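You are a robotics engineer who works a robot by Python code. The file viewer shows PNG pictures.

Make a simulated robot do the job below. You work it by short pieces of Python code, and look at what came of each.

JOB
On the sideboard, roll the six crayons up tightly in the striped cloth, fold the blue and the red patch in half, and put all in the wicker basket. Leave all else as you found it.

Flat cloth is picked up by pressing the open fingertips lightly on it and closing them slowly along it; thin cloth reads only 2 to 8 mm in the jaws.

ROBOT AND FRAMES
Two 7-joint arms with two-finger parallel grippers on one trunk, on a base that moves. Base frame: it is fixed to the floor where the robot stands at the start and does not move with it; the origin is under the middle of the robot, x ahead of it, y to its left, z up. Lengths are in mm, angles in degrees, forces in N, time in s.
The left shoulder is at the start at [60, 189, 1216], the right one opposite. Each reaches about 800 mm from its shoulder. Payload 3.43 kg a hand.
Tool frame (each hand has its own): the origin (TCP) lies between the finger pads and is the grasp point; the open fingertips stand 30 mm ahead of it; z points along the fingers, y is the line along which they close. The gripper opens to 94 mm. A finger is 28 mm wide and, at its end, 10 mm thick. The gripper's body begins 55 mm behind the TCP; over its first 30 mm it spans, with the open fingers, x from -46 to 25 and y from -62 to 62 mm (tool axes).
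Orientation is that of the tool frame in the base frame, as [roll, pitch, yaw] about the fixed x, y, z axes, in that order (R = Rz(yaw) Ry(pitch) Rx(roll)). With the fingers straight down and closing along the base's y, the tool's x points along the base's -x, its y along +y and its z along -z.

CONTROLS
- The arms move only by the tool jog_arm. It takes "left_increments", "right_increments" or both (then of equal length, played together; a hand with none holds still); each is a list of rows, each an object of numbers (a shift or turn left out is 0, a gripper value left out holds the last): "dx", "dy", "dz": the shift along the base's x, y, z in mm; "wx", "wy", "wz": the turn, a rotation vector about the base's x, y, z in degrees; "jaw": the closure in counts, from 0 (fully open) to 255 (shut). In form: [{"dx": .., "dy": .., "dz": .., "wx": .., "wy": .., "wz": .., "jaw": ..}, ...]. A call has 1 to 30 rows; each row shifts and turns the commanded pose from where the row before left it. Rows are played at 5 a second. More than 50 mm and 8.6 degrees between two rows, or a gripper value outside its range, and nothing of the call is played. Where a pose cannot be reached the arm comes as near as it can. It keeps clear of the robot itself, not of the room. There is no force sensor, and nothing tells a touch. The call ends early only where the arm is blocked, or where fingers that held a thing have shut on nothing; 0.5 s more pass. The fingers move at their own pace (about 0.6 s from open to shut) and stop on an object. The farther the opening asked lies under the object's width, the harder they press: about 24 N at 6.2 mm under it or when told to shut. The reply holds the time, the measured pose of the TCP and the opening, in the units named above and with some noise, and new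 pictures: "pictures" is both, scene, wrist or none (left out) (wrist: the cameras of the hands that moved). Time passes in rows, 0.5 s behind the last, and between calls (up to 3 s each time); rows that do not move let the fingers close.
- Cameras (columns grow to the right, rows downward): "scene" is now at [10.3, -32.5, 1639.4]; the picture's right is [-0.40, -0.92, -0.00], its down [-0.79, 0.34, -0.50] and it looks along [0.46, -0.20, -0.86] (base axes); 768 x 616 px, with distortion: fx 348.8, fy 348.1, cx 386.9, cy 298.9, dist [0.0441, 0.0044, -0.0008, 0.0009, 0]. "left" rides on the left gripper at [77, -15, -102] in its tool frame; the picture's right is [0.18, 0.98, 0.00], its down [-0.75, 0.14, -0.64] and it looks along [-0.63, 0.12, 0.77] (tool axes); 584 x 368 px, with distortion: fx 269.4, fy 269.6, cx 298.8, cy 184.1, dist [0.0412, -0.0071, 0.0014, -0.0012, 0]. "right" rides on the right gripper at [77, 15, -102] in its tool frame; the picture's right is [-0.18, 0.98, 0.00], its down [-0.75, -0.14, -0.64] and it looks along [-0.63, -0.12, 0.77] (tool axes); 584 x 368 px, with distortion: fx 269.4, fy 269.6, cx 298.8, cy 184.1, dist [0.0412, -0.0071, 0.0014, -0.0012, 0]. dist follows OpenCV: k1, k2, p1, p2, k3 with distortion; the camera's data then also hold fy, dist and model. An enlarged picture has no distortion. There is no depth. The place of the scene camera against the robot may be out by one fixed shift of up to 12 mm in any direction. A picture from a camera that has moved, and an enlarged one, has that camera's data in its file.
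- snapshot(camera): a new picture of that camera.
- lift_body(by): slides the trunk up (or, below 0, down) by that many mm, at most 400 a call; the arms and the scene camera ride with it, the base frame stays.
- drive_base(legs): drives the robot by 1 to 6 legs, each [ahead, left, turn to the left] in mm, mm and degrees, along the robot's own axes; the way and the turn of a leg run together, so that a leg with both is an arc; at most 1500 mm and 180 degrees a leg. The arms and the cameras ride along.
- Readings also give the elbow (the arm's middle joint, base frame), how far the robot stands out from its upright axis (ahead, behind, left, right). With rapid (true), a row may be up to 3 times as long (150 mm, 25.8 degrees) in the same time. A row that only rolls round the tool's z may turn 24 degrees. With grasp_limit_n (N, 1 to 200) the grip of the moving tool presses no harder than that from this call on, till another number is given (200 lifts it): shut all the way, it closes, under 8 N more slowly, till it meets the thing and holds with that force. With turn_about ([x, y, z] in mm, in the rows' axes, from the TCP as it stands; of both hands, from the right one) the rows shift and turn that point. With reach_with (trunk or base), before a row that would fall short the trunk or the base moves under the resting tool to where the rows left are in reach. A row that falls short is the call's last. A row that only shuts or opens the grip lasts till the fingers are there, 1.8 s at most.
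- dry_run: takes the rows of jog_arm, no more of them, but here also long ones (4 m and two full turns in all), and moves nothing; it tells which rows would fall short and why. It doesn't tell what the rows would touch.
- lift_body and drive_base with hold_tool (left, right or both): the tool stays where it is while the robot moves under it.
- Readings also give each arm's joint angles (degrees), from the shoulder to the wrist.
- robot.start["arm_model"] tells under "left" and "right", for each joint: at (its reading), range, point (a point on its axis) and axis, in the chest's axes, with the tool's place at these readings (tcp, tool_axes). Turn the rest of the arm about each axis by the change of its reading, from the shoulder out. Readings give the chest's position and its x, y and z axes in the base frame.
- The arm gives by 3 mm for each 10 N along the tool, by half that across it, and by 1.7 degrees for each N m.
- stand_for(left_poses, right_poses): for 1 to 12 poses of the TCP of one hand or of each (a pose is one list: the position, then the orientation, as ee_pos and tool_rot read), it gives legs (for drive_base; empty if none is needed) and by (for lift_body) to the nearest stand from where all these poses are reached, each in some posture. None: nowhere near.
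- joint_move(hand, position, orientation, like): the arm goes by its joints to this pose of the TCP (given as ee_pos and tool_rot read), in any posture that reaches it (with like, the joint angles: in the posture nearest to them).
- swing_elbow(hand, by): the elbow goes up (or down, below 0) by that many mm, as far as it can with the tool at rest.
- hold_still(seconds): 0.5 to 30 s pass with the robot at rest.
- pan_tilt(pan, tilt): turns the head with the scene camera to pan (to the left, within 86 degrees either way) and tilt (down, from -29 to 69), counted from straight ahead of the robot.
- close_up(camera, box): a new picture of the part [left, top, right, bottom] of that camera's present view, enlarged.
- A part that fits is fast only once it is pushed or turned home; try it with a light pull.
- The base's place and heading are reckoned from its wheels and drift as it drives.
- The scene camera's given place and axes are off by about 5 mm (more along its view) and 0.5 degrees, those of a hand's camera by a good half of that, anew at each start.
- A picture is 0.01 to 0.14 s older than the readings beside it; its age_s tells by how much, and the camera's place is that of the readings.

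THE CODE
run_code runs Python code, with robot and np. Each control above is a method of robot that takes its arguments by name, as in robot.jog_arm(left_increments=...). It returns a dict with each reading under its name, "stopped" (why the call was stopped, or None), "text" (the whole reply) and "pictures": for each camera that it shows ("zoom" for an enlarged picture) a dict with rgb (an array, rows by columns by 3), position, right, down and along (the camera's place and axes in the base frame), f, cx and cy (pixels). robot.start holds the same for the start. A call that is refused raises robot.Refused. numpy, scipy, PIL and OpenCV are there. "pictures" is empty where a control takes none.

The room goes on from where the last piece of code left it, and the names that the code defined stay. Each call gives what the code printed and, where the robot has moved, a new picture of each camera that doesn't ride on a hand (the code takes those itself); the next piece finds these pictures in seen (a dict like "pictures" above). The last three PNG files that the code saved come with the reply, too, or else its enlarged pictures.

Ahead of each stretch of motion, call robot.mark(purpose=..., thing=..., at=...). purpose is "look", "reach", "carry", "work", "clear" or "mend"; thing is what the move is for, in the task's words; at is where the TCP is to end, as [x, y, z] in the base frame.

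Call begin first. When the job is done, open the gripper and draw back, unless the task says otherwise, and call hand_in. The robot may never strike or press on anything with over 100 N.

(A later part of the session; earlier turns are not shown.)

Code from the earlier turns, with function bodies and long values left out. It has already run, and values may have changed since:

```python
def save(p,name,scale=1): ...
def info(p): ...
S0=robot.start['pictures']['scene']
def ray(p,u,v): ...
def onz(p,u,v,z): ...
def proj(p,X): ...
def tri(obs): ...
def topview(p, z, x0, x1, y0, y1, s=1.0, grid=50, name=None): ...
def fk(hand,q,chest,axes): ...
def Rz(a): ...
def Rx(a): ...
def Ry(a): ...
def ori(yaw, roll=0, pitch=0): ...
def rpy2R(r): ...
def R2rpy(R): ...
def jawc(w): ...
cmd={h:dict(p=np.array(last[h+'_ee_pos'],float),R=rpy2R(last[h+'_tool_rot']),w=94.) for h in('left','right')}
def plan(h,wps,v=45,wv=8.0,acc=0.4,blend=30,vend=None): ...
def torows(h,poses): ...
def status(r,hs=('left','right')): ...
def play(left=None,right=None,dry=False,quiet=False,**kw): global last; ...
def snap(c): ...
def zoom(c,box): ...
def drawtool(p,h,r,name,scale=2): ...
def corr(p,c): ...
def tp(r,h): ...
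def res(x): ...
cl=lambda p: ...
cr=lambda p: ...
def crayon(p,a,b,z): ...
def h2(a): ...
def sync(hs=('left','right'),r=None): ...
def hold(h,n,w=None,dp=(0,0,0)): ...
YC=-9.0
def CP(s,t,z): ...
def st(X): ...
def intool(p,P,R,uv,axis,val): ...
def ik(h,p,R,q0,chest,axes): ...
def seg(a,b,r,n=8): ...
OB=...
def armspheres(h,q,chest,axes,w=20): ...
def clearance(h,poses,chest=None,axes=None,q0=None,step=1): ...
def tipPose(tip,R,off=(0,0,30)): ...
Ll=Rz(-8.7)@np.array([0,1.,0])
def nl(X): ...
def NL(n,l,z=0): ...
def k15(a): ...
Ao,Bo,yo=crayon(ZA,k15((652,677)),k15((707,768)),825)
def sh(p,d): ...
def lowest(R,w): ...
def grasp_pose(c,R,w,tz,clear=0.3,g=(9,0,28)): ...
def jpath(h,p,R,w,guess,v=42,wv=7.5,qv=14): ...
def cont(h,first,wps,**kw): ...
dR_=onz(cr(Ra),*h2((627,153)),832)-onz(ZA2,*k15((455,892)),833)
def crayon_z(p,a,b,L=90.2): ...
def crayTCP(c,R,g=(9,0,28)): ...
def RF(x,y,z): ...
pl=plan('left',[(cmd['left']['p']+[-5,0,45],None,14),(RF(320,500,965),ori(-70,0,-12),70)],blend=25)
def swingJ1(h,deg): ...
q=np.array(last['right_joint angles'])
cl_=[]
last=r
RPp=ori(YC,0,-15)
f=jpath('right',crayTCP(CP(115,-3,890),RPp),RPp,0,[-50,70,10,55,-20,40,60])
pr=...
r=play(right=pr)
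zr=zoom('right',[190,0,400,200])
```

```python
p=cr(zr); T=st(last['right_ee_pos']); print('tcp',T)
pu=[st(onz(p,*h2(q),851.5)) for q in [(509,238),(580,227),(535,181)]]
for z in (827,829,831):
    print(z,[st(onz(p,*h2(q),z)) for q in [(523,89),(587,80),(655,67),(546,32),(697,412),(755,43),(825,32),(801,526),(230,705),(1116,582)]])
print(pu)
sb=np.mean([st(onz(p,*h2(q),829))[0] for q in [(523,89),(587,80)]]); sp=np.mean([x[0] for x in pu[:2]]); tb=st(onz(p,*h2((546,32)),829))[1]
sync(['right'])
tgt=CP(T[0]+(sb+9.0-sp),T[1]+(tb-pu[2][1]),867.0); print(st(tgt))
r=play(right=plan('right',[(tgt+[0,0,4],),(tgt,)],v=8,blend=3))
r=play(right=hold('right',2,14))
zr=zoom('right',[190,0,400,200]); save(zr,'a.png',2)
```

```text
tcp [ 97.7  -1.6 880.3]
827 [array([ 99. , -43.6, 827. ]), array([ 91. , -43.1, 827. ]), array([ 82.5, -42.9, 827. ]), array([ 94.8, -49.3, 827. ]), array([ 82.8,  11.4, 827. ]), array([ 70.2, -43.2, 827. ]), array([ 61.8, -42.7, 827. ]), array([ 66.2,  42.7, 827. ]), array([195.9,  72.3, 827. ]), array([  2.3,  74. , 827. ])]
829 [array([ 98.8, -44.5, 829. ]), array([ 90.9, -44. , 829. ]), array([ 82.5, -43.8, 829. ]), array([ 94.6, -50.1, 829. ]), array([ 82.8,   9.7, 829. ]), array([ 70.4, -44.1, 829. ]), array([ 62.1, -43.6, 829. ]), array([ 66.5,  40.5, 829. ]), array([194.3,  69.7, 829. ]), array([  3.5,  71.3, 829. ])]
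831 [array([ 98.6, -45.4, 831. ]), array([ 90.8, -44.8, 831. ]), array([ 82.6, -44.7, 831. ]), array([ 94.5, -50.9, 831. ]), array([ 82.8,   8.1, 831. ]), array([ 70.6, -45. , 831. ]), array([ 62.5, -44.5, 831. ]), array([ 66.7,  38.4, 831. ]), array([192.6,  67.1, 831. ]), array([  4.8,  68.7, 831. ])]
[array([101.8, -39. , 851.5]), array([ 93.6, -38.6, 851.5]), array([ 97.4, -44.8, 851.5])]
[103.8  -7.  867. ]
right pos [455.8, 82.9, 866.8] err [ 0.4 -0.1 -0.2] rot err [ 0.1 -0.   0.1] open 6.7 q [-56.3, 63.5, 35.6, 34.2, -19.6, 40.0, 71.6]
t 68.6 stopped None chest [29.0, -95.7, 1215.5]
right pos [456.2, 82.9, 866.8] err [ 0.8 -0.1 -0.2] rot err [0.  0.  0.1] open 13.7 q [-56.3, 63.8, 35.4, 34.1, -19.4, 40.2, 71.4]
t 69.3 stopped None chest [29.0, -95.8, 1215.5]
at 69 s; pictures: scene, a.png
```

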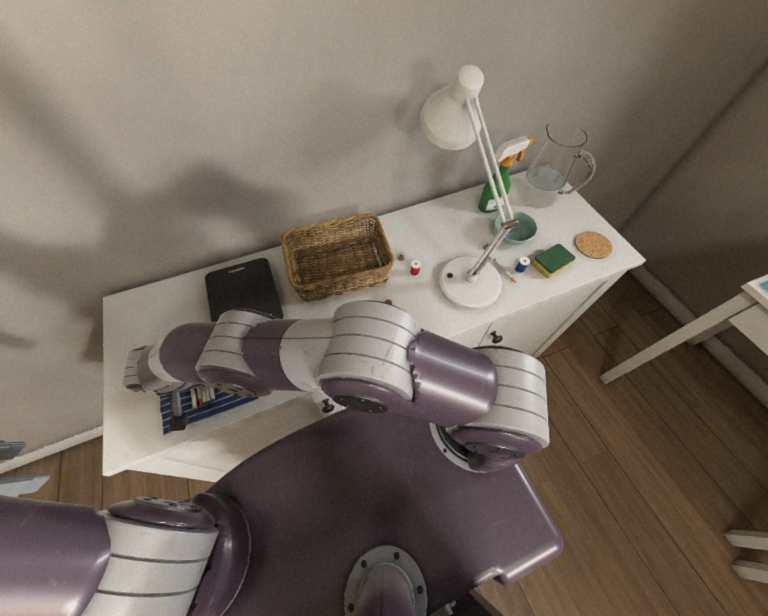

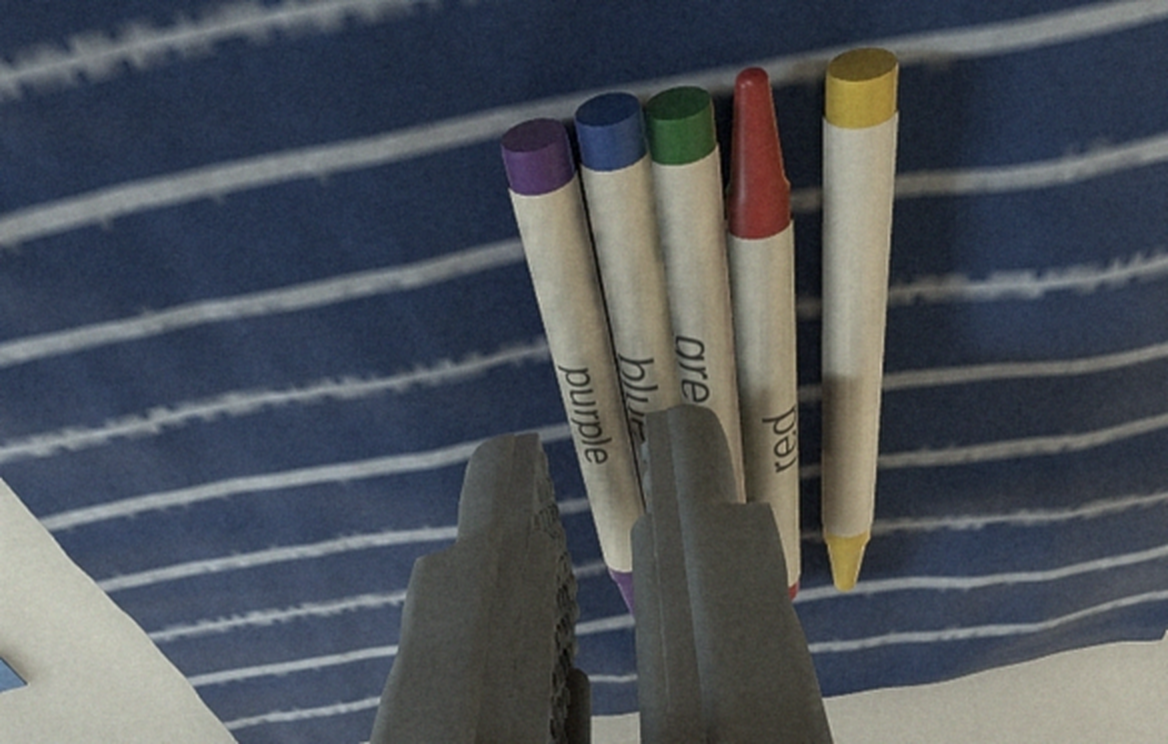

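```python
sync()
pr=plan('right',[(cmd['right']['p']+[-5,-5,55],None,14),([370,-220,940],ori(-9,0,-4),17),([205,-520,935],ori(-9,0,0))],blend=35)
q=clearance('right',pr,step=2)
cl_=[]
for d in range(0,330,25):
    S=armspheres('right',q,np.array(last['chest position'])-Ll*d,last['chest axes'])
    cl_.append(min(np.linalg.norm(a-b)-ra-rb for O in OB.values() for a,ra in S for b,rb in O))
print(np.round(cl_)); assert min(cl_)>40
play(right=pr,dry=True)
robot.mark(purpose='reach',thing='orange crayon',at=[350,-708,852])
r=play(right=pr)
print(nl(last['chest position']))
r=robot.drive_base(legs=[[-3,-320,-0.4]]); last=r; print(r['text']); sync()
ZO=zoom('scene',[290,200,440,350]); save(ZO,'a.png',1.5)
```

```text
{'lamp_low': (74, 16, 21), 'lamp_up': (78, 17, 17), 'lamp_cap': (295, 14, 15), 'shade': (278, 14, 15), 'bottle': (388, 17, 20), 'rim': (108, 6, 33), 'small': (192, 12, 33)} q end [ 49.8   4.1  67.2  94.7   0.7  14.2 -49.6]
[ 76.  70.  67.  69.  74.  80.  91. 105. 123. 137. 139. 145. 154. 166.]
18 rows; every row is in reach
right pos [204.3, -520.2, 935.8] err [-0.7 -0.2  0.8] rot err [ 0.2 -0.4  0.2] open 16.6 q [49.9, 3.9, 65.9, 96.7, 2.3, 13.4, -51.5]
t 73.3 stopped None chest [28.2, -98.2, 1215.5]
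[ 42.7 -92.8]
t: 75.9
left_ee_pos: [367.8, 40.1, 966.0]
left_tool_rot: [180.0, 12.2, 110.7]
left_opening: 70.6
left_joint angles: [55.7, 47.7, 5.8, 98.4, 19.1, 35.2, -133.4]
left_elbow: [245.2, -35.8, 1389.1]
right_ee_pos: [158.4, -832.9, 935.5]
right_tool_rot: [179.8, 0.3, 171.4]
right_opening: 16.6
right_joint angles: [49.7, 4.0, 65.9, 96.8, 1.5, 13.2, -50.6]
right_elbow: [105.1, -752.1, 1396.1]
trunk travel left (down, up): [-788.0, 202.0]
robot x, y, heading: [-16.9, -410.4, -8.0]
stands out: [380.0, 230.0, 600.0, 450.0]
chest position: [-18.6, -411.1, 1215.6]
chest axes: [[0.9901, -0.14, -0.0009], [0.14, 0.9901, 0.0004], [0.0008, -0.0005, 1.0]]
head pan, tilt: [-23.3, 59.6]
at 76 s; pictures: scene, a.png
```

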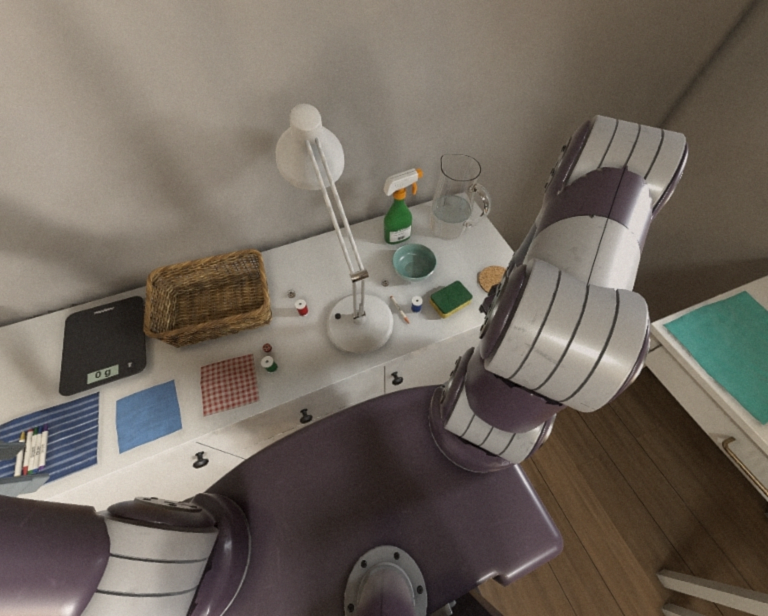

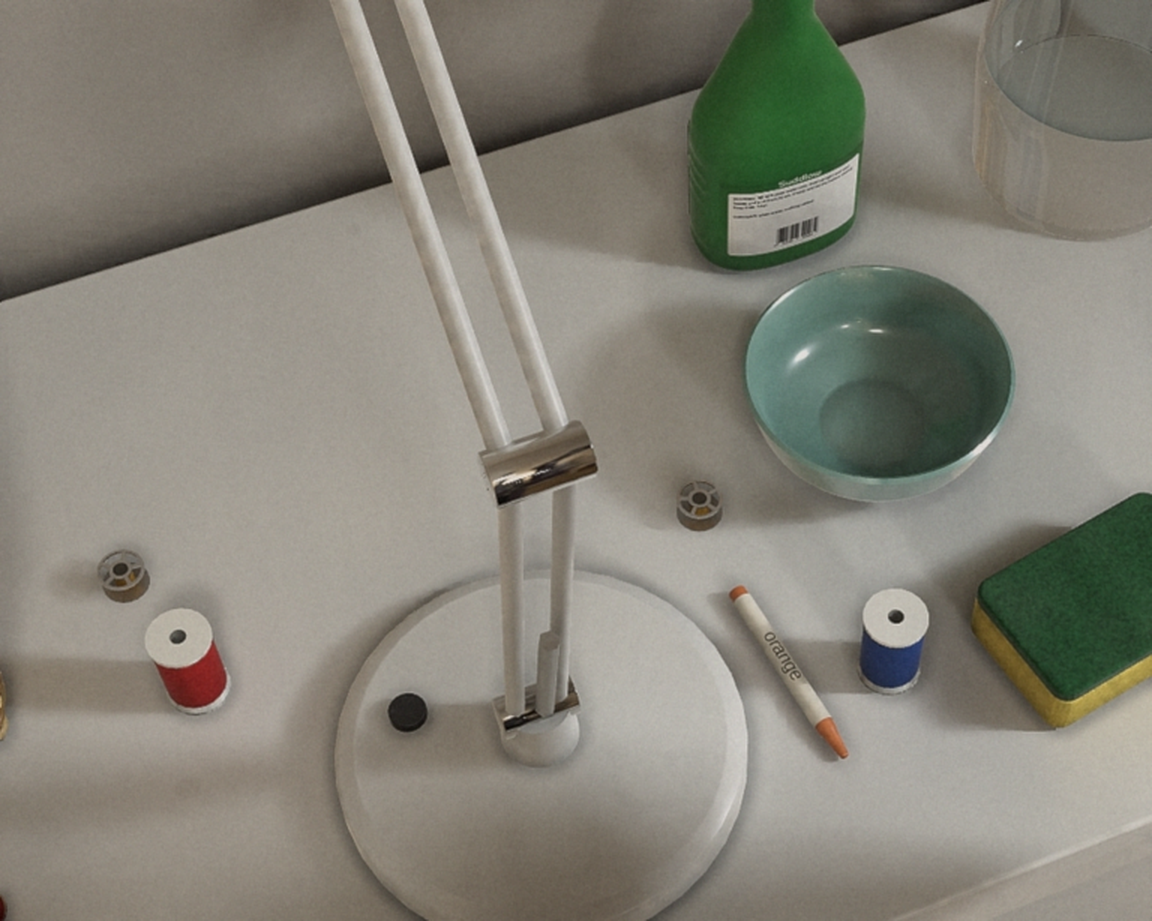

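```python
A,B,yo=crayon(ZO,k15((738,592)),k15((843,755)),825)
d2=(A+B)/2-(Ao+Bo)/2; print('drift',d2); d2[2]=0
for n in list(OB): OB[n]=[(c+d2,r) for c,r in OB[n]]
co=A+(B-A)*0.40+dR_; yo=yo-180 if yo>0 else yo+180
sync()
pr=plan('right',[([300,-740,925],ori(yo),17),([co[0],co[1],912],),([co[0],co[1],898],)],blend=20,v=35)
clearance('right',pr+[(np.array([co[0],co[1],852]),ori(yo),17)])
r=play(right=pr)
zr=zoom('right',[150,0,440,200]); save(zr,'a.png',2)
```

```text
A [ 392.7 -704.4  825. ] B [ 301.5 -700.1  825. ] mid [ 347.1 -702.2  825. ] len 91.3 yaw 177.3
drift [ 0.2 -4.1  0. ]
{'lamp_low': (47, 9, 31), 'lamp_up': (48, 9, 13), 'lamp_cap': (161, 7, 15), 'shade': (137, 7, 15), 'bottle': (158, 9, 20), 'rim': (249, 9, 24), 'small': (8, 9, 33)} q end [  9.3  33.8  59.1  70.1   0.3  17.  -15. ]
right pos [354.6, -710.0, 897.6] err [ 0.2  1.  -0.4] rot err [ 0.   0.2 -0.1] open 16.6 q [9.0, 25.0, 57.9, 76.7, 0.0, 20.5, -14.2]
t 78.0 stopped None chest [-17.7, -410.3, 1215.4]
at 78 s; pictures: scene, a.png
```

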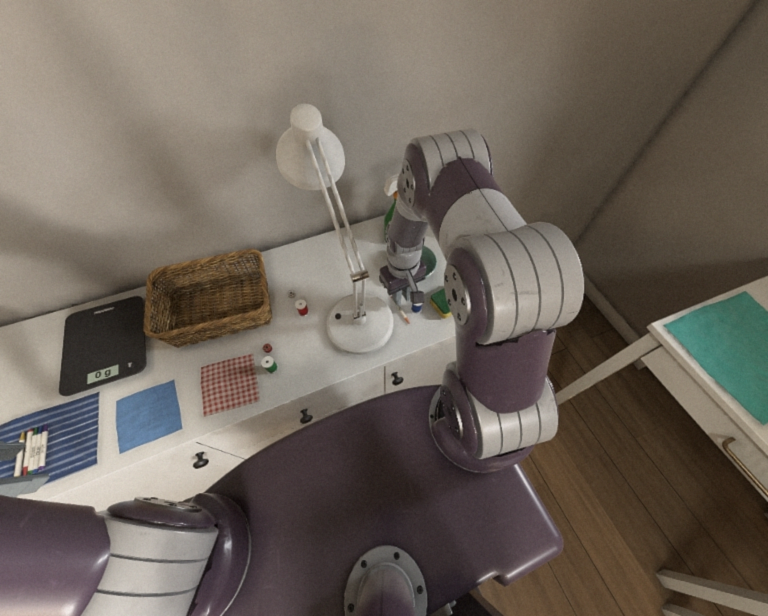

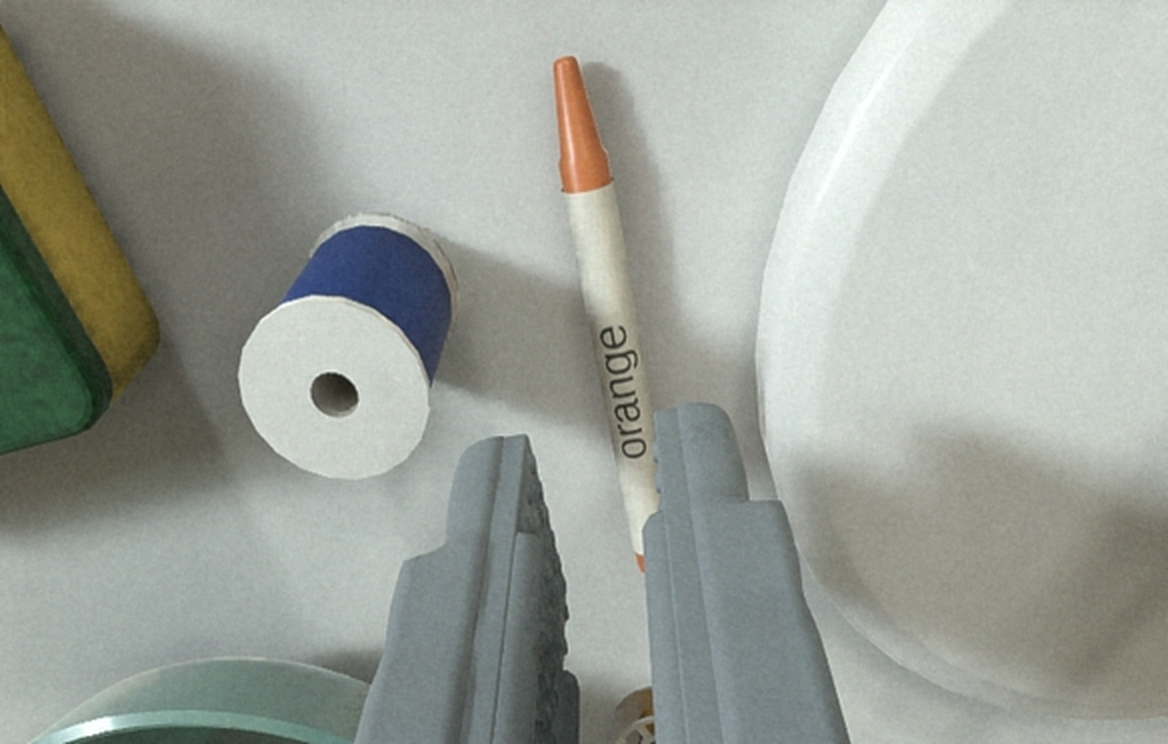

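```python
p=cr(zr)
A,B,yo=crayon(p,h2((566,60)),h2((655,566)),825)
A=onz(p,*h2((566,60)),825); M=(onz(p,*h2((612,440)),825)+onz(p,*h2((657,430)),825))/2; d=(M-A)/np.linalg.norm(M-A); yo=np.degrees(np.arctan2(d[1],d[0])); print(yo)
print('spool',onz(p,*h2((334,392)),865),onz(p,*h2((429,400)),865),'lamp',onz(p,*h2((758,350)),830),onz(p,*h2((775,490)),830))
co=A+d*53; print(co)
sync(['right'])
pr=plan('right',[([co[0],co[1],885],ori(yo)),([co[0],co[1],851.6],)],v=14,blend=5)
r=play(right=pr)
zr=zoom('right',[150,0,440,200]); save(zr,'a.png',2)
r=play(right=hold('right',3,0))
zog=zoom('right',[190,0,400,200]); save(zog,'b.png',2)
```

```text
A [ 302.9 -704.3  825. ] B [ 394.  -708.8  825. ] mid [ 348.4 -706.6  825. ] len 91.3 yaw -2.8
-2.428093906983649
spool [ 329.  -743.7  865. ] [ 333.2 -731.1  865. ] lamp [ 351.5 -682.5  830. ] [ 379.2 -683.   830. ]
[ 355.8 -706.5  825. ]
right pos [356.0, -706.4, 851.8] err [0.2 0.1 0.2] rot err [0.  0.2 0. ] open 16.6 q [8.4, 33.8, 58.5, 71.1, -0.1, 16.7, -14.1]
t 79.4 stopped None chest [-17.6, -410.2, 1215.4]
right pos [355.9, -706.3, 851.7] err [0.1 0.2 0.1] rot err [-0.  -0.4  0. ] open 7.2 q [8.5, 33.5, 58.8, 71.4, 0.7, 15.9, -14.9]
t 80.8 stopped None chest [-17.7, -410.1, 1215.4]
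at 81 s; pictures: scene, a.png, b.png
```

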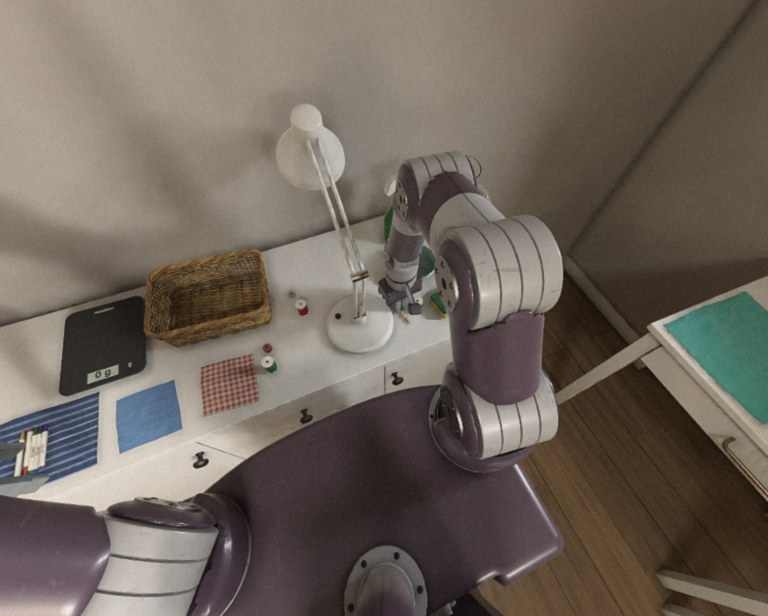

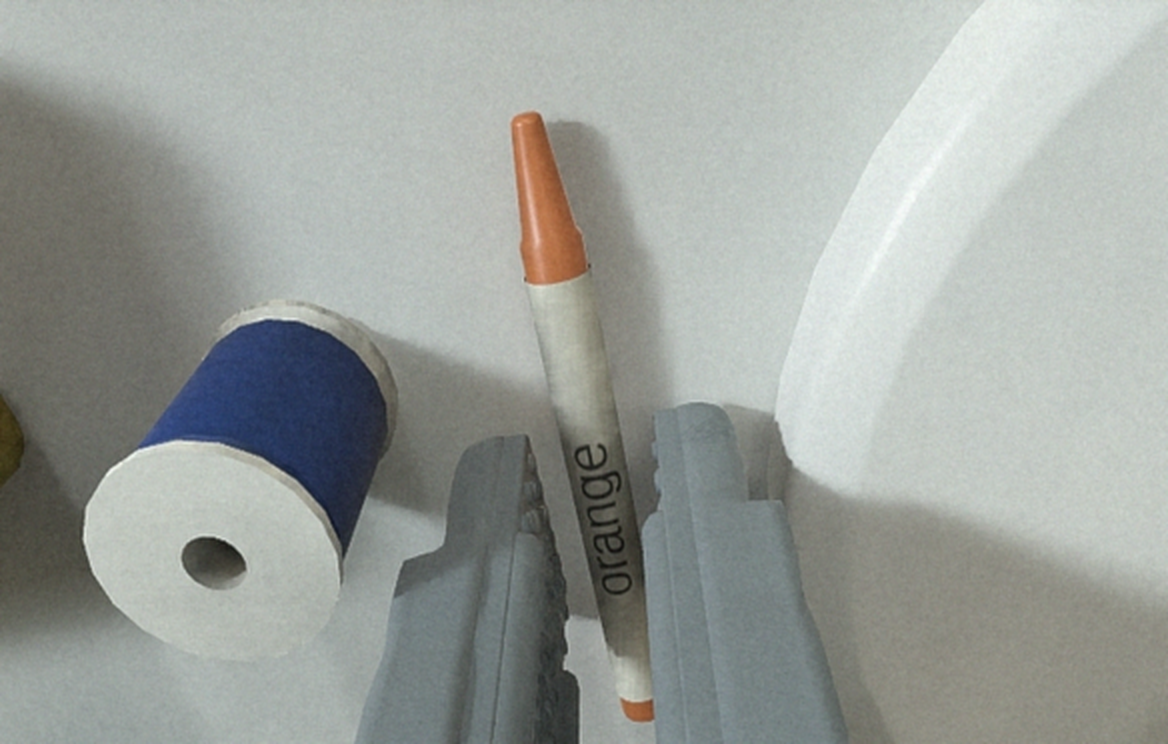

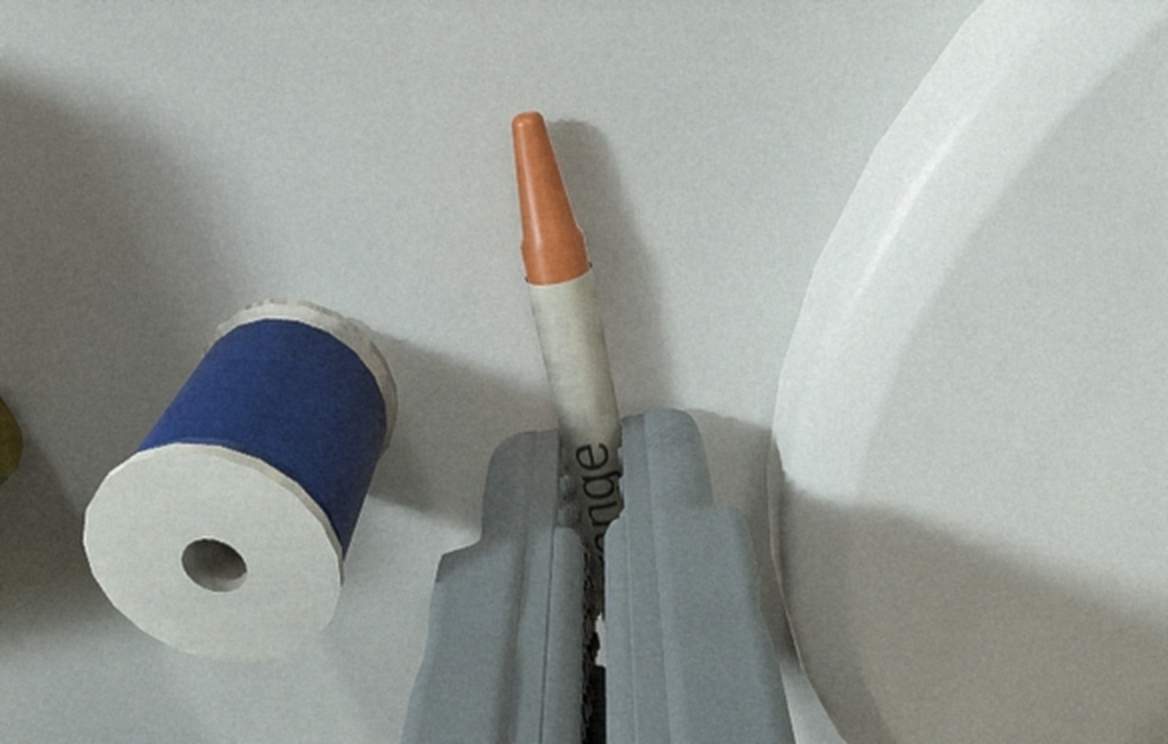

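```python
print('left corner',onz(S0,15,412,0))
sync()
pr=plan('right',[(cmd['right']['p']+[0,0,70],),([280,-750,935],ori(-6)),([165,-825,935],ori(-9))],blend=20,v=40)
q=clearance('right',pr,step=2)
cl_=[]
for d in range(0,520,25):
    S=armspheres('right',q,np.array(last['chest position'])+Ll*d,last['chest axes'])
    cl_.append(min(np.linalg.norm(a-b)-ra-rb for O in OB.values() for a,ra in S for b,rb in O))
print(np.round(cl_)); assert min(cl_)>40
robot.mark(purpose='carry',thing='orange crayon to the striped cloth',at=CP(112,0,863).tolist())
r=play(right=pr)
print(nl(last['chest position']))
r=robot.drive_base(legs=[[-12,510,-0.7]]); last=r; print(r['text']); sync()
print(nl(last['chest position']))
```

```text
left corner [1007.4 1317.4    0. ]
{'lamp_low': (42, 0, 30), 'lamp_up': (43, 0, 14), 'lamp_cap': (162, 2, 15), 'shade': (140, 2, 15), 'bottle': (159, 0, 20), 'rim': (244, 0, 24), 'small': (19, 0, 33)} q end [ 47.8   5.6  64.3  97.8   0.6  12.4 -47.4]
[151. 141. 135. 132. 122. 103.  88.  76.  69.  64.  62.  64.  70.  76.
  88. 103. 121. 141. 162. 184. 196.]
right pos [165.3, -825.2, 935.4] err [ 0.3 -0.2  0.4] rot err [-0.   0.4  0.2] open 7.2 q [47.2, 4.3, 64.7, 98.1, -1.2, 13.1, -45.2]
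t 83.3 stopped None chest [-18.5, -410.5, 1213.5]
[  43.8 -408.6]
t: 86.7
left_ee_pos: [434.8, 535.4, 965.3]
left_tool_rot: [-180.0, 12.2, 109.9]
left_opening: 70.6
left_joint angles: [55.7, 47.5, 5.7, 98.5, 19.0, 35.4, -133.3]
left_elbow: [310.9, 459.1, 1388.1]
right_ee_pos: [220.1, -328.4, 935.7]
right_tool_rot: [-180.0, -0.3, 170.4]
right_opening: 7.2
right_joint angles: [47.4, 4.4, 64.6, 98.1, -0.6, 13.2, -46.1]
right_elbow: [168.1, -250.9, 1397.0]
trunk travel left (down, up): [-786.0, 204.0]
robot x, y, heading: [41.5, 86.3, -8.9]
stands out: [380.0, 230.0, 600.0, 440.0]
chest position: [42.4, 89.1, 1213.6]
chest axes: [[0.9882, -0.1532, -0.0008], [0.1532, 0.9882, -0.0011], [0.001, 0.001, 1.0]]
head pan, tilt: [-23.3, 59.6]
[28.4 94.5]
at 87 s; pictures: scene
```

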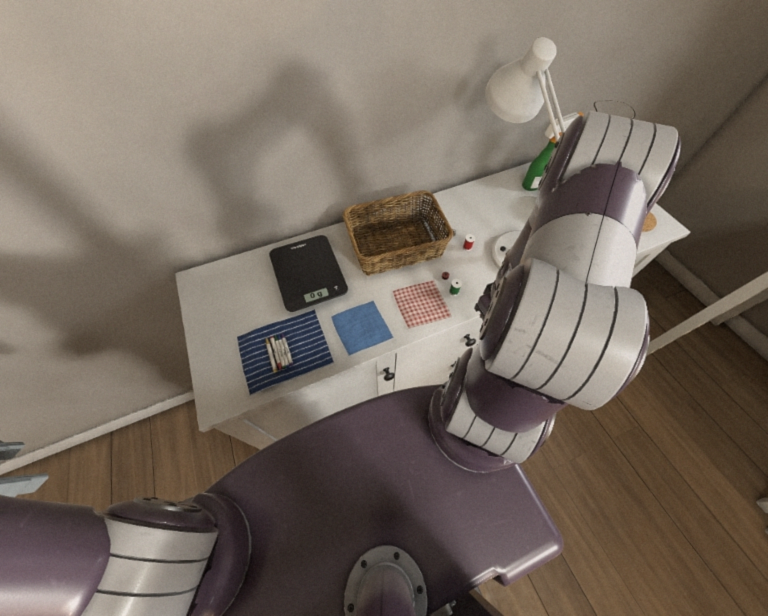

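```python
pr=plan('right',[([400,-80,925],ori(YC)),(CP(120,3,905),),(CP(110,3,878),)],blend=30)
r=play(right=pr)
zr=zoom('right',[190,0,400,200]); save(zr,'a.png',2)
Rc=snap('right'); topview(cr(Rc),825,380,580,-40,220,4,grid=20,name='b.png');
```

```text
right pos [464.5, 75.6, 877.8] err [ 0.2  0.2 -0.2] rot err [-0.2  0.  -0.1] open 7.2 q [-33.8, 42.3, 45.9, 62.0, -0.2, 29.8, 34.3]
t 89.7 stopped None chest [43.5, 90.2, 1213.4]
at 90 s; pictures: scene, a.png, b.png
```

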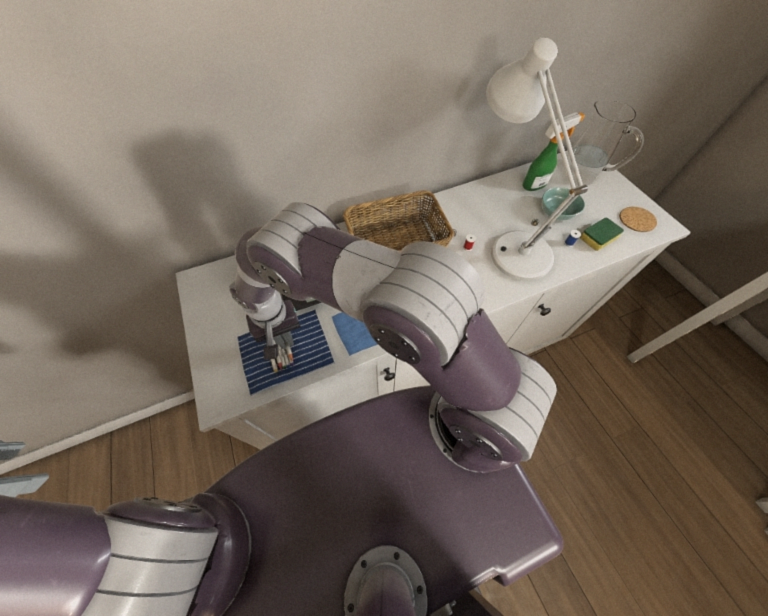

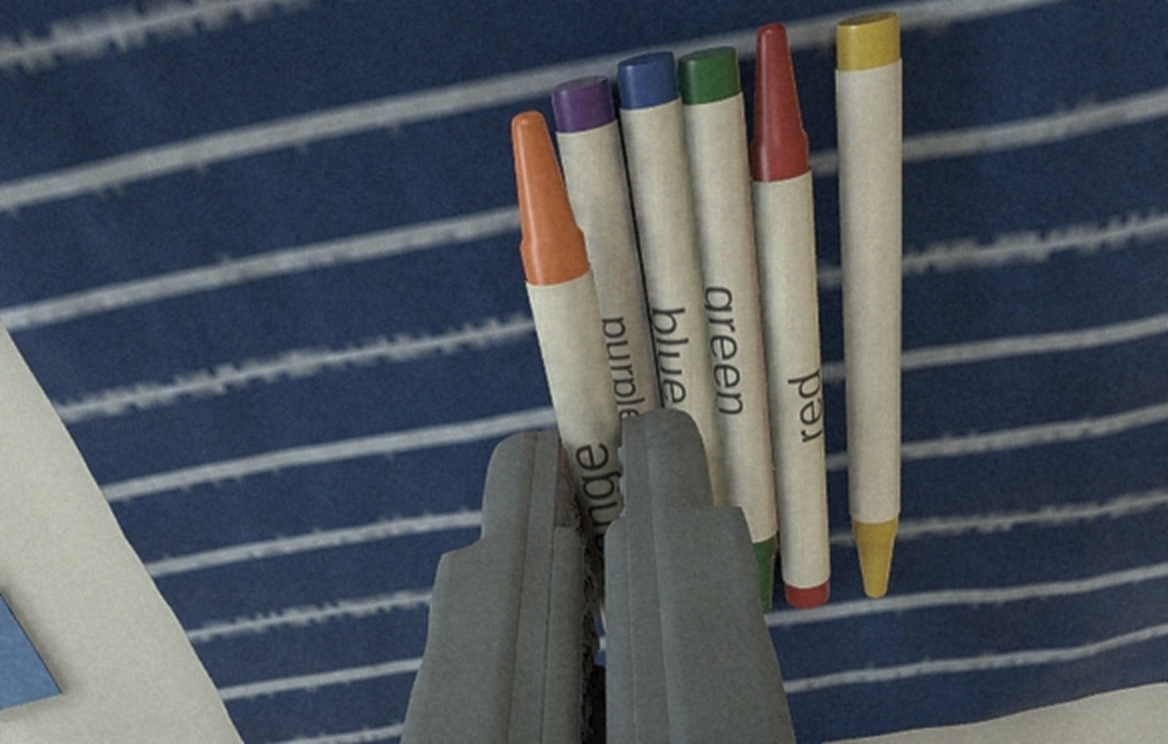

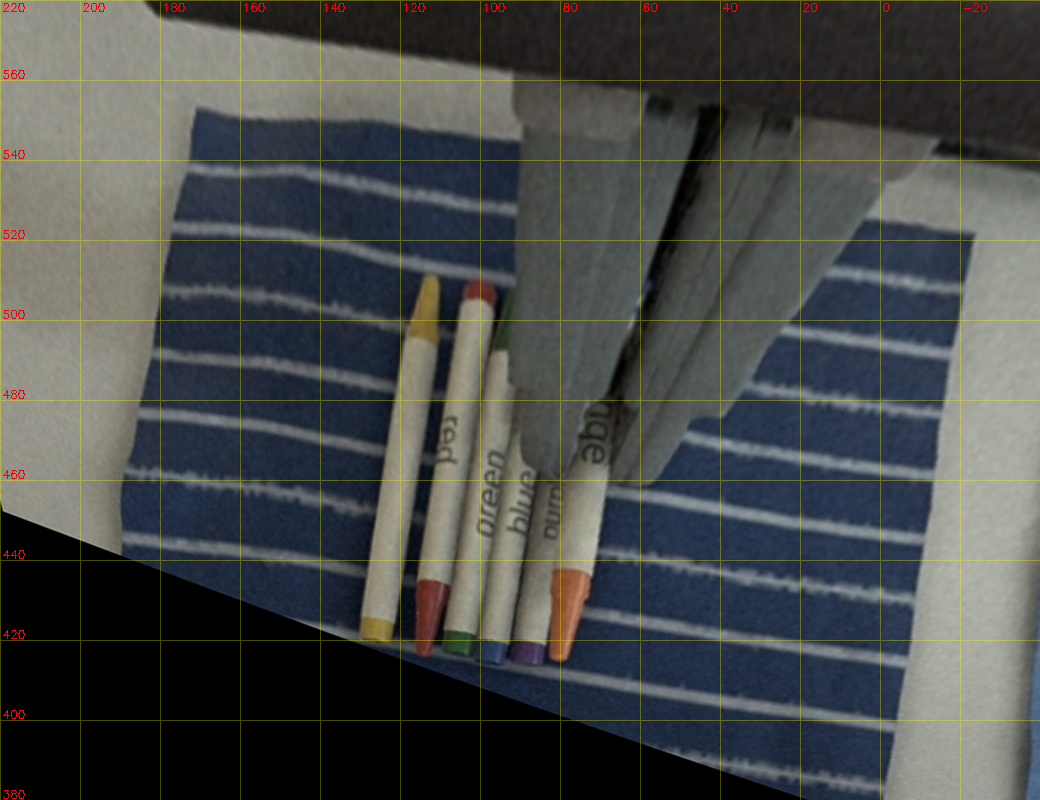

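```python
p=cr(zr); T=st(last['right_ee_pos']); print('tcp',T)
og=[st(onz(p,*h2(q),851.1)) for q in [(526,282),(592,272),(528,116)]]
pu=[st(onz(p,*h2(q),828.5)) for q in [(556,130),(617,120),(581,87),(660,400)]]
print(og,pu)
so=(og[0][0]+og[1][0])/2; sp=(pu[0][0]+pu[1][0])/2
sync(['right'])
tgt=CP(T[0]+(sp+8.8-so),T[1]+(pu[2][1]-og[2][1]),863.2); print(st(tgt))
r=play(right=plan('right',[(tgt+[0,0,4],),(tgt,)],v=8,blend=3))
r=play(right=hold('right',2,14))
zr=zoom('right',[190,0,400,200]); save(zr,'a.png',2)
import shutil; print(shutil.which('gcc'),shutil.which('cc'),shutil.which('g++'))
```

```text
tcp [109.7   3.2 877.8]
[array([114. , -32.4, 851.1]), array([105.6, -32.1, 851.1]), array([109.5, -50.4, 851.1])] [array([108.5, -44.1, 828.5]), array([100.2, -43.8, 828.5]), array([104.2, -48.5, 828.5]), array([100.2,  -3.5, 828.5])]
[113.1   5.1 863.2]
right pos [466.0, 72.2, 862.6] err [ 0.1  0.2 -0.6] rot err [ 0.1 -0.   0.1] open 7.2 q [-33.3, 45.0, 45.8, 60.4, -0.2, 28.7, 33.6]
t 90.9 stopped None chest [43.3, 90.3, 1213.4]
right pos [465.6, 71.3, 862.9] err [-0.3 -0.7 -0.3] rot err [-0.  -0.   0.1] open 14.2 q [-33.2, 44.9, 45.9, 60.5, -0.2, 28.7, 33.6]
t 91.6 stopped None chest [43.4, 90.2, 1213.4]
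None None None
at 92 s; pictures: scene, a.png
```

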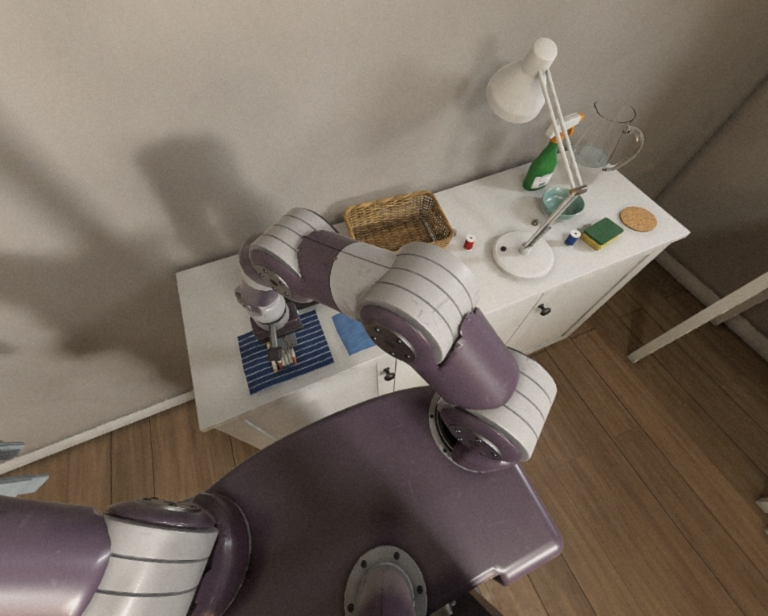

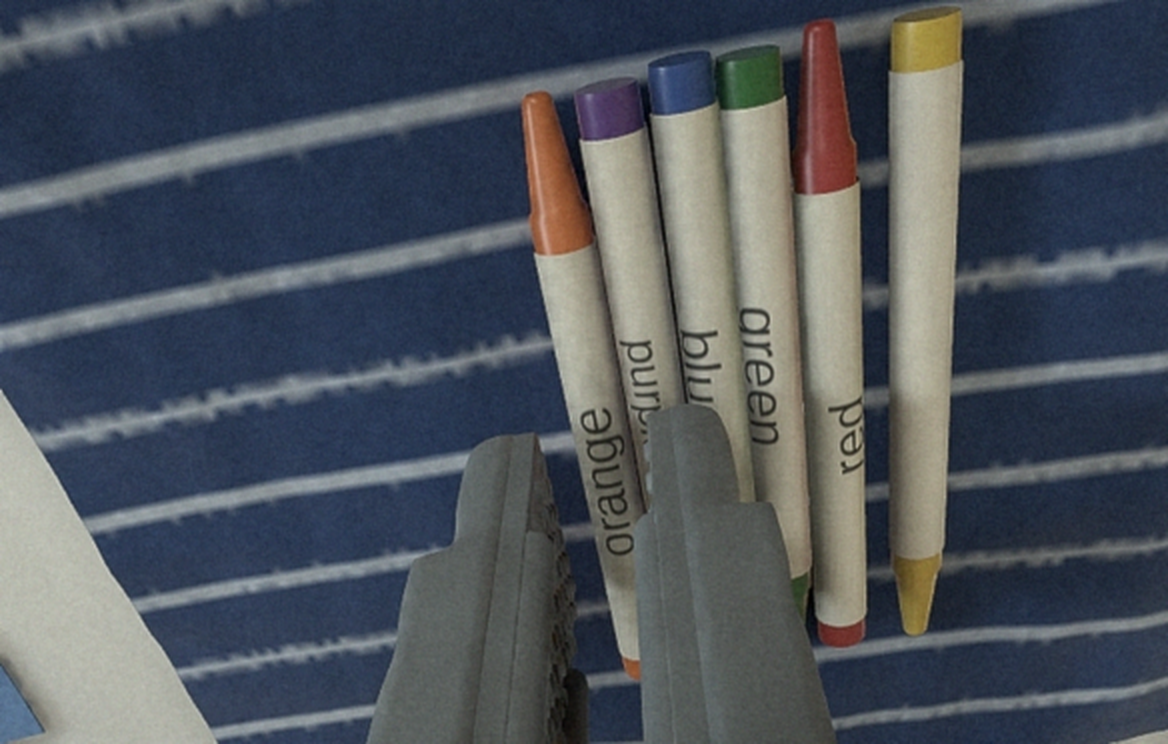

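```python
sync()
robot.mark(purpose='reach',thing='left edge of the striped cloth',at=CP(23,-4,852).tolist())
pr=plan('right',[(cmd['right']['p']+[0,0,18],None,14),(CP(35,-4,882),ori(YC),28),(CP(23,-4,866),)],blend=12,v=30)
r=play(right=pr)
zr=zoom('right',[120,0,480,230]); save(zr,'a.png',2)
topview(cr(zr),823,380,580,90,230,5,grid=10,name='b.png')
save(snap('left'),'c.png',2)
```

```text
right pos [470.6, 162.8, 865.5] err [-0.4  0.4 -0.5] rot err [ 0.2 -0.2 -0.1] open 29.3 q [-42.9, 54.6, 37.3, 50.8, 0.0, 36.9, 43.1]
t 93.4 stopped None chest [43.2, 90.5, 1213.4]
at 93 s; pictures: scene, a.png, b.png, c.png
```

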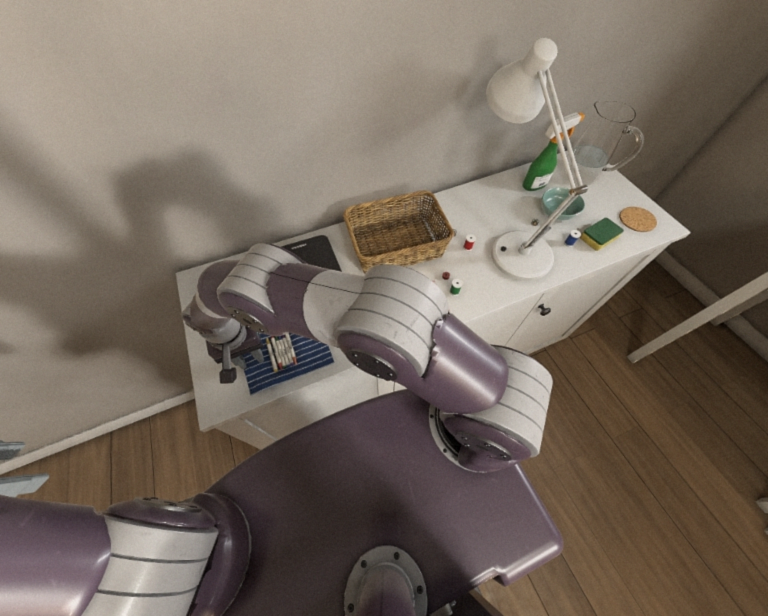

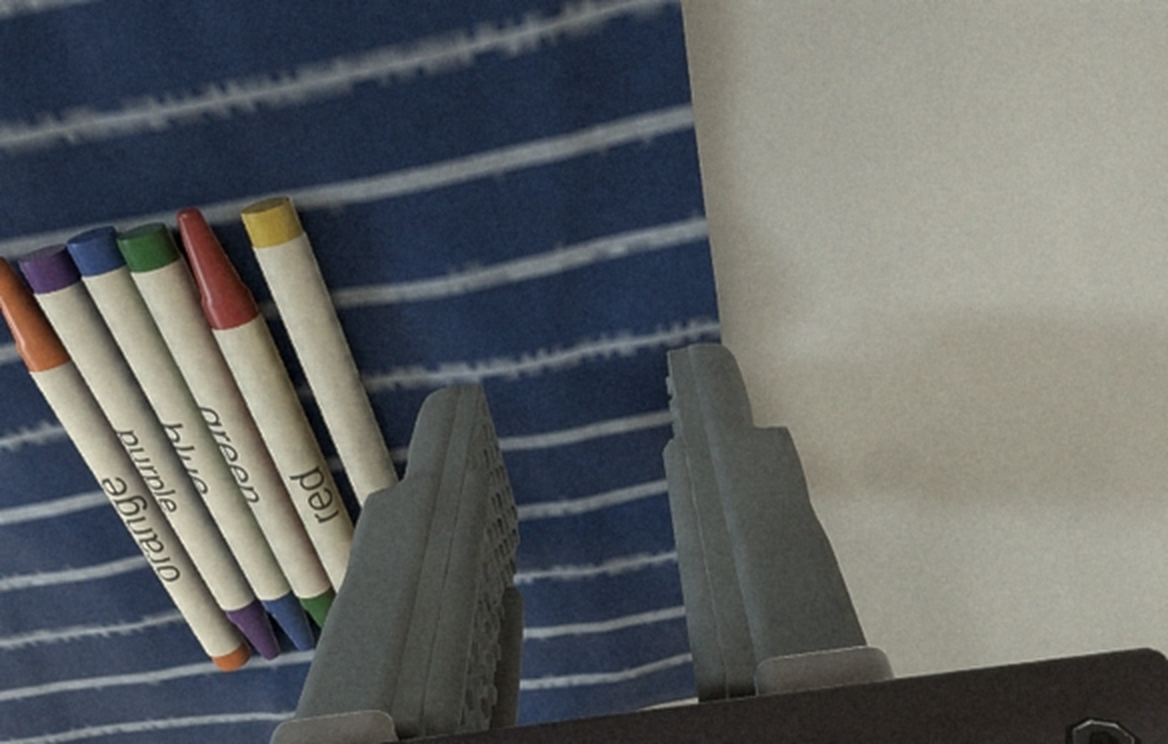

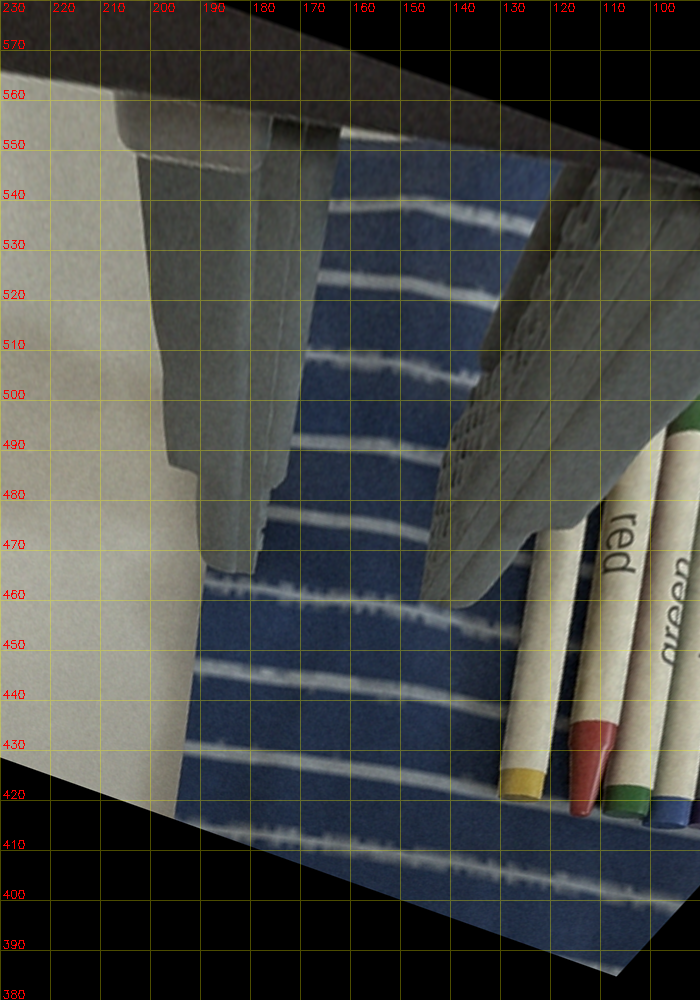

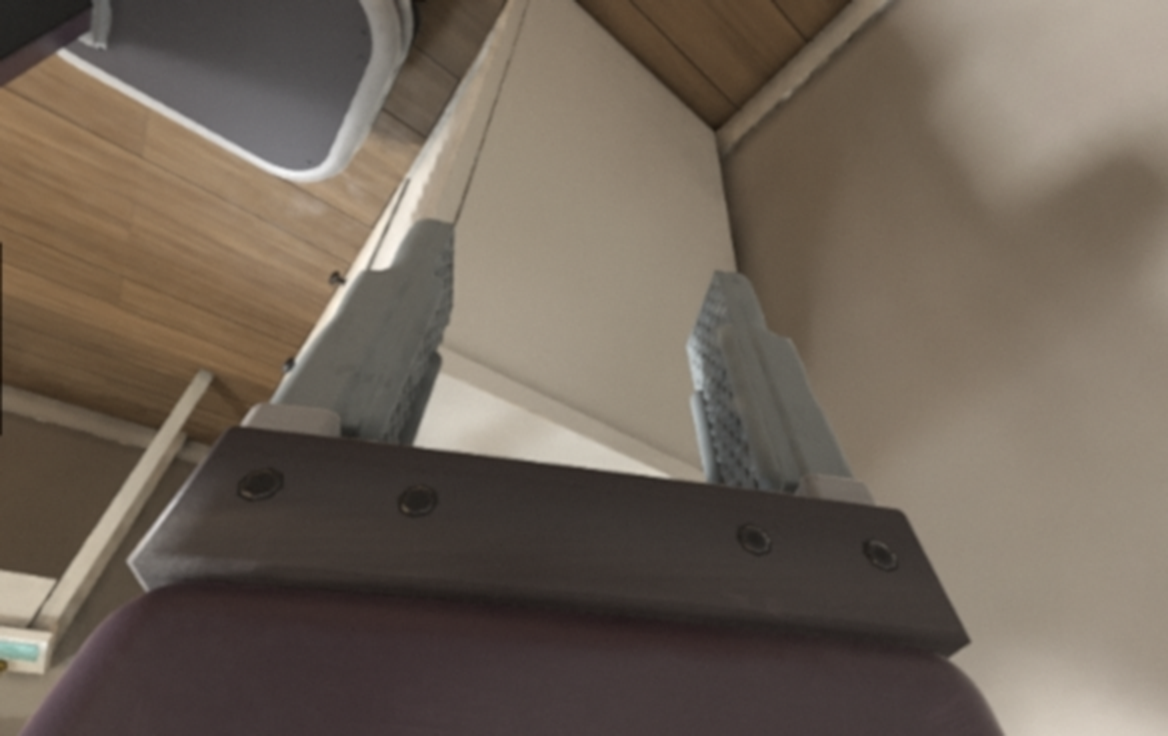

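```python
def look_pose(h,tcp,target,pitch):
    d=np.array(target)-np.array(tcp); yaw=np.degrees(np.arctan2(d[1],d[0]))+(-6 if h=='left' else 6)
    return ori(yaw,0,pitch)
for tcp,pit in [(NL(275,335,890),-28),(NL(290,370,890),-28),(NL(270,300,890),-24)]:
    Rv=look_pose('left',tcp,NL(430,185,830),pit)
    f=jpath('left',tcp,Rv,94,last['left_joint angles'])
    play(f,dry=True); print(np.array([p[0] for p in f])[::2])
```

```text
left q1 [  44.    -7.8   95.    90.6   78.6   27.8 -172. ] e 7.2
8 rows; every row is in reach
[[434.2 512.  963.2]
 [421.8 441.5 953.3]
 [387.6 364.7 932. ]
 [342.2 307.5 903.5]]
left q1 [  47.6    4.5   84.7   86.7   66.5   29.2 -172. ] e 0.3
7 rows; every row is in reach
[[432.8 513.2 960.1]
 [416.3 444.2 941.2]
 [379.7 370.3 913.9]
 [342.7 322.  890.1]]
left q1 [  30.   -13.3   95.    98.8  100.4   22.8 -172. ] e 16.5
9 rows; every row is in reach
[[440.2 507.8 965.2]
 [442.6 428.1 962.3]
 [416.8 345.1 948.3]
 [365.5 286.  921.6]
 [317.4 257.8 896.2]]
at 93 s; pictures: scene
```

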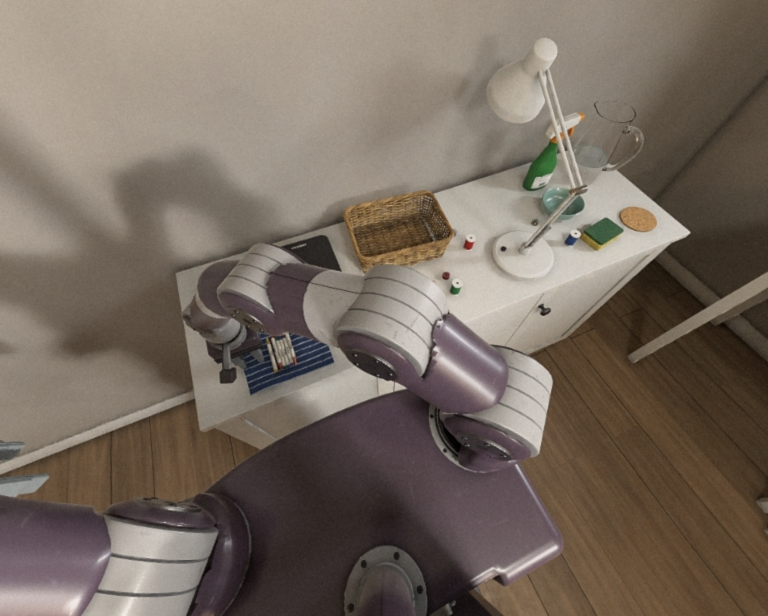

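```python
sync()
tcp=NL(300,378,897); Rv=look_pose('left',tcp,NL(430,185,830),-25)
f=jpath('left',tcp,Rv,94,last['left_joint angles'])
pr=plan('right',[(CP(20.5,-4,856),ori(YC)),(CP(20.5,-4,852.5),)],v=5,blend=0)
r=play(f,pr)
r=play(right=hold('right',1,dp=(0,0,-1.2)))
def views(name='a.png',rbox=[170,30,430,200],lbox=None,target=None):
    zr=zoom('right',rbox)
    Lx=snap('left'); c=proj(cl(Lx),CP(70,-10,832) if target is None else target)[0]
    lb=lbox or [max(0,c[0]-85),max(0,c[1]-60),min(584,c[0]+85),min(368,c[1]+50)]
    zl=zoom('left',lb)
    save(zr,name,2); save(zl,'b.png',2); return zr,zl
zr,zl=views()
```

```text
left q1 [  44.6    9.7   74.5   92.1   66.2   26.1 -172. ] e 0.3
left pos [354.9, 328.6, 897.3] err [1.1 0.2 0.2] rot err [-0.  -0.2  0.1] open 93.6 q [45.2, 11.7, 71.9, 93.6, 67.7, 26.0, -174.2]
right pos [471.8, 165.3, 852.9] err [0.5 0.4 0.4] rot err [-0.   0.  -0.1] open 29.3 q [-43.1, 57.7, 36.2, 48.7, 0.0, 37.2, 43.4]
t 95.3 stopped None chest [43.1, 90.0, 1213.4]
right pos [472.1, 165.0, 852.3] err [0.8 0.1 1. ] rot err [-0.   0.  -0.1] open 29.3 q [-43.0, 57.9, 36.1, 48.6, 0.0, 37.2, 43.3]
t 95.8 stopped None chest [43.0, 89.8, 1213.4]
at 96 s; pictures: scene, a.png, b.png
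```

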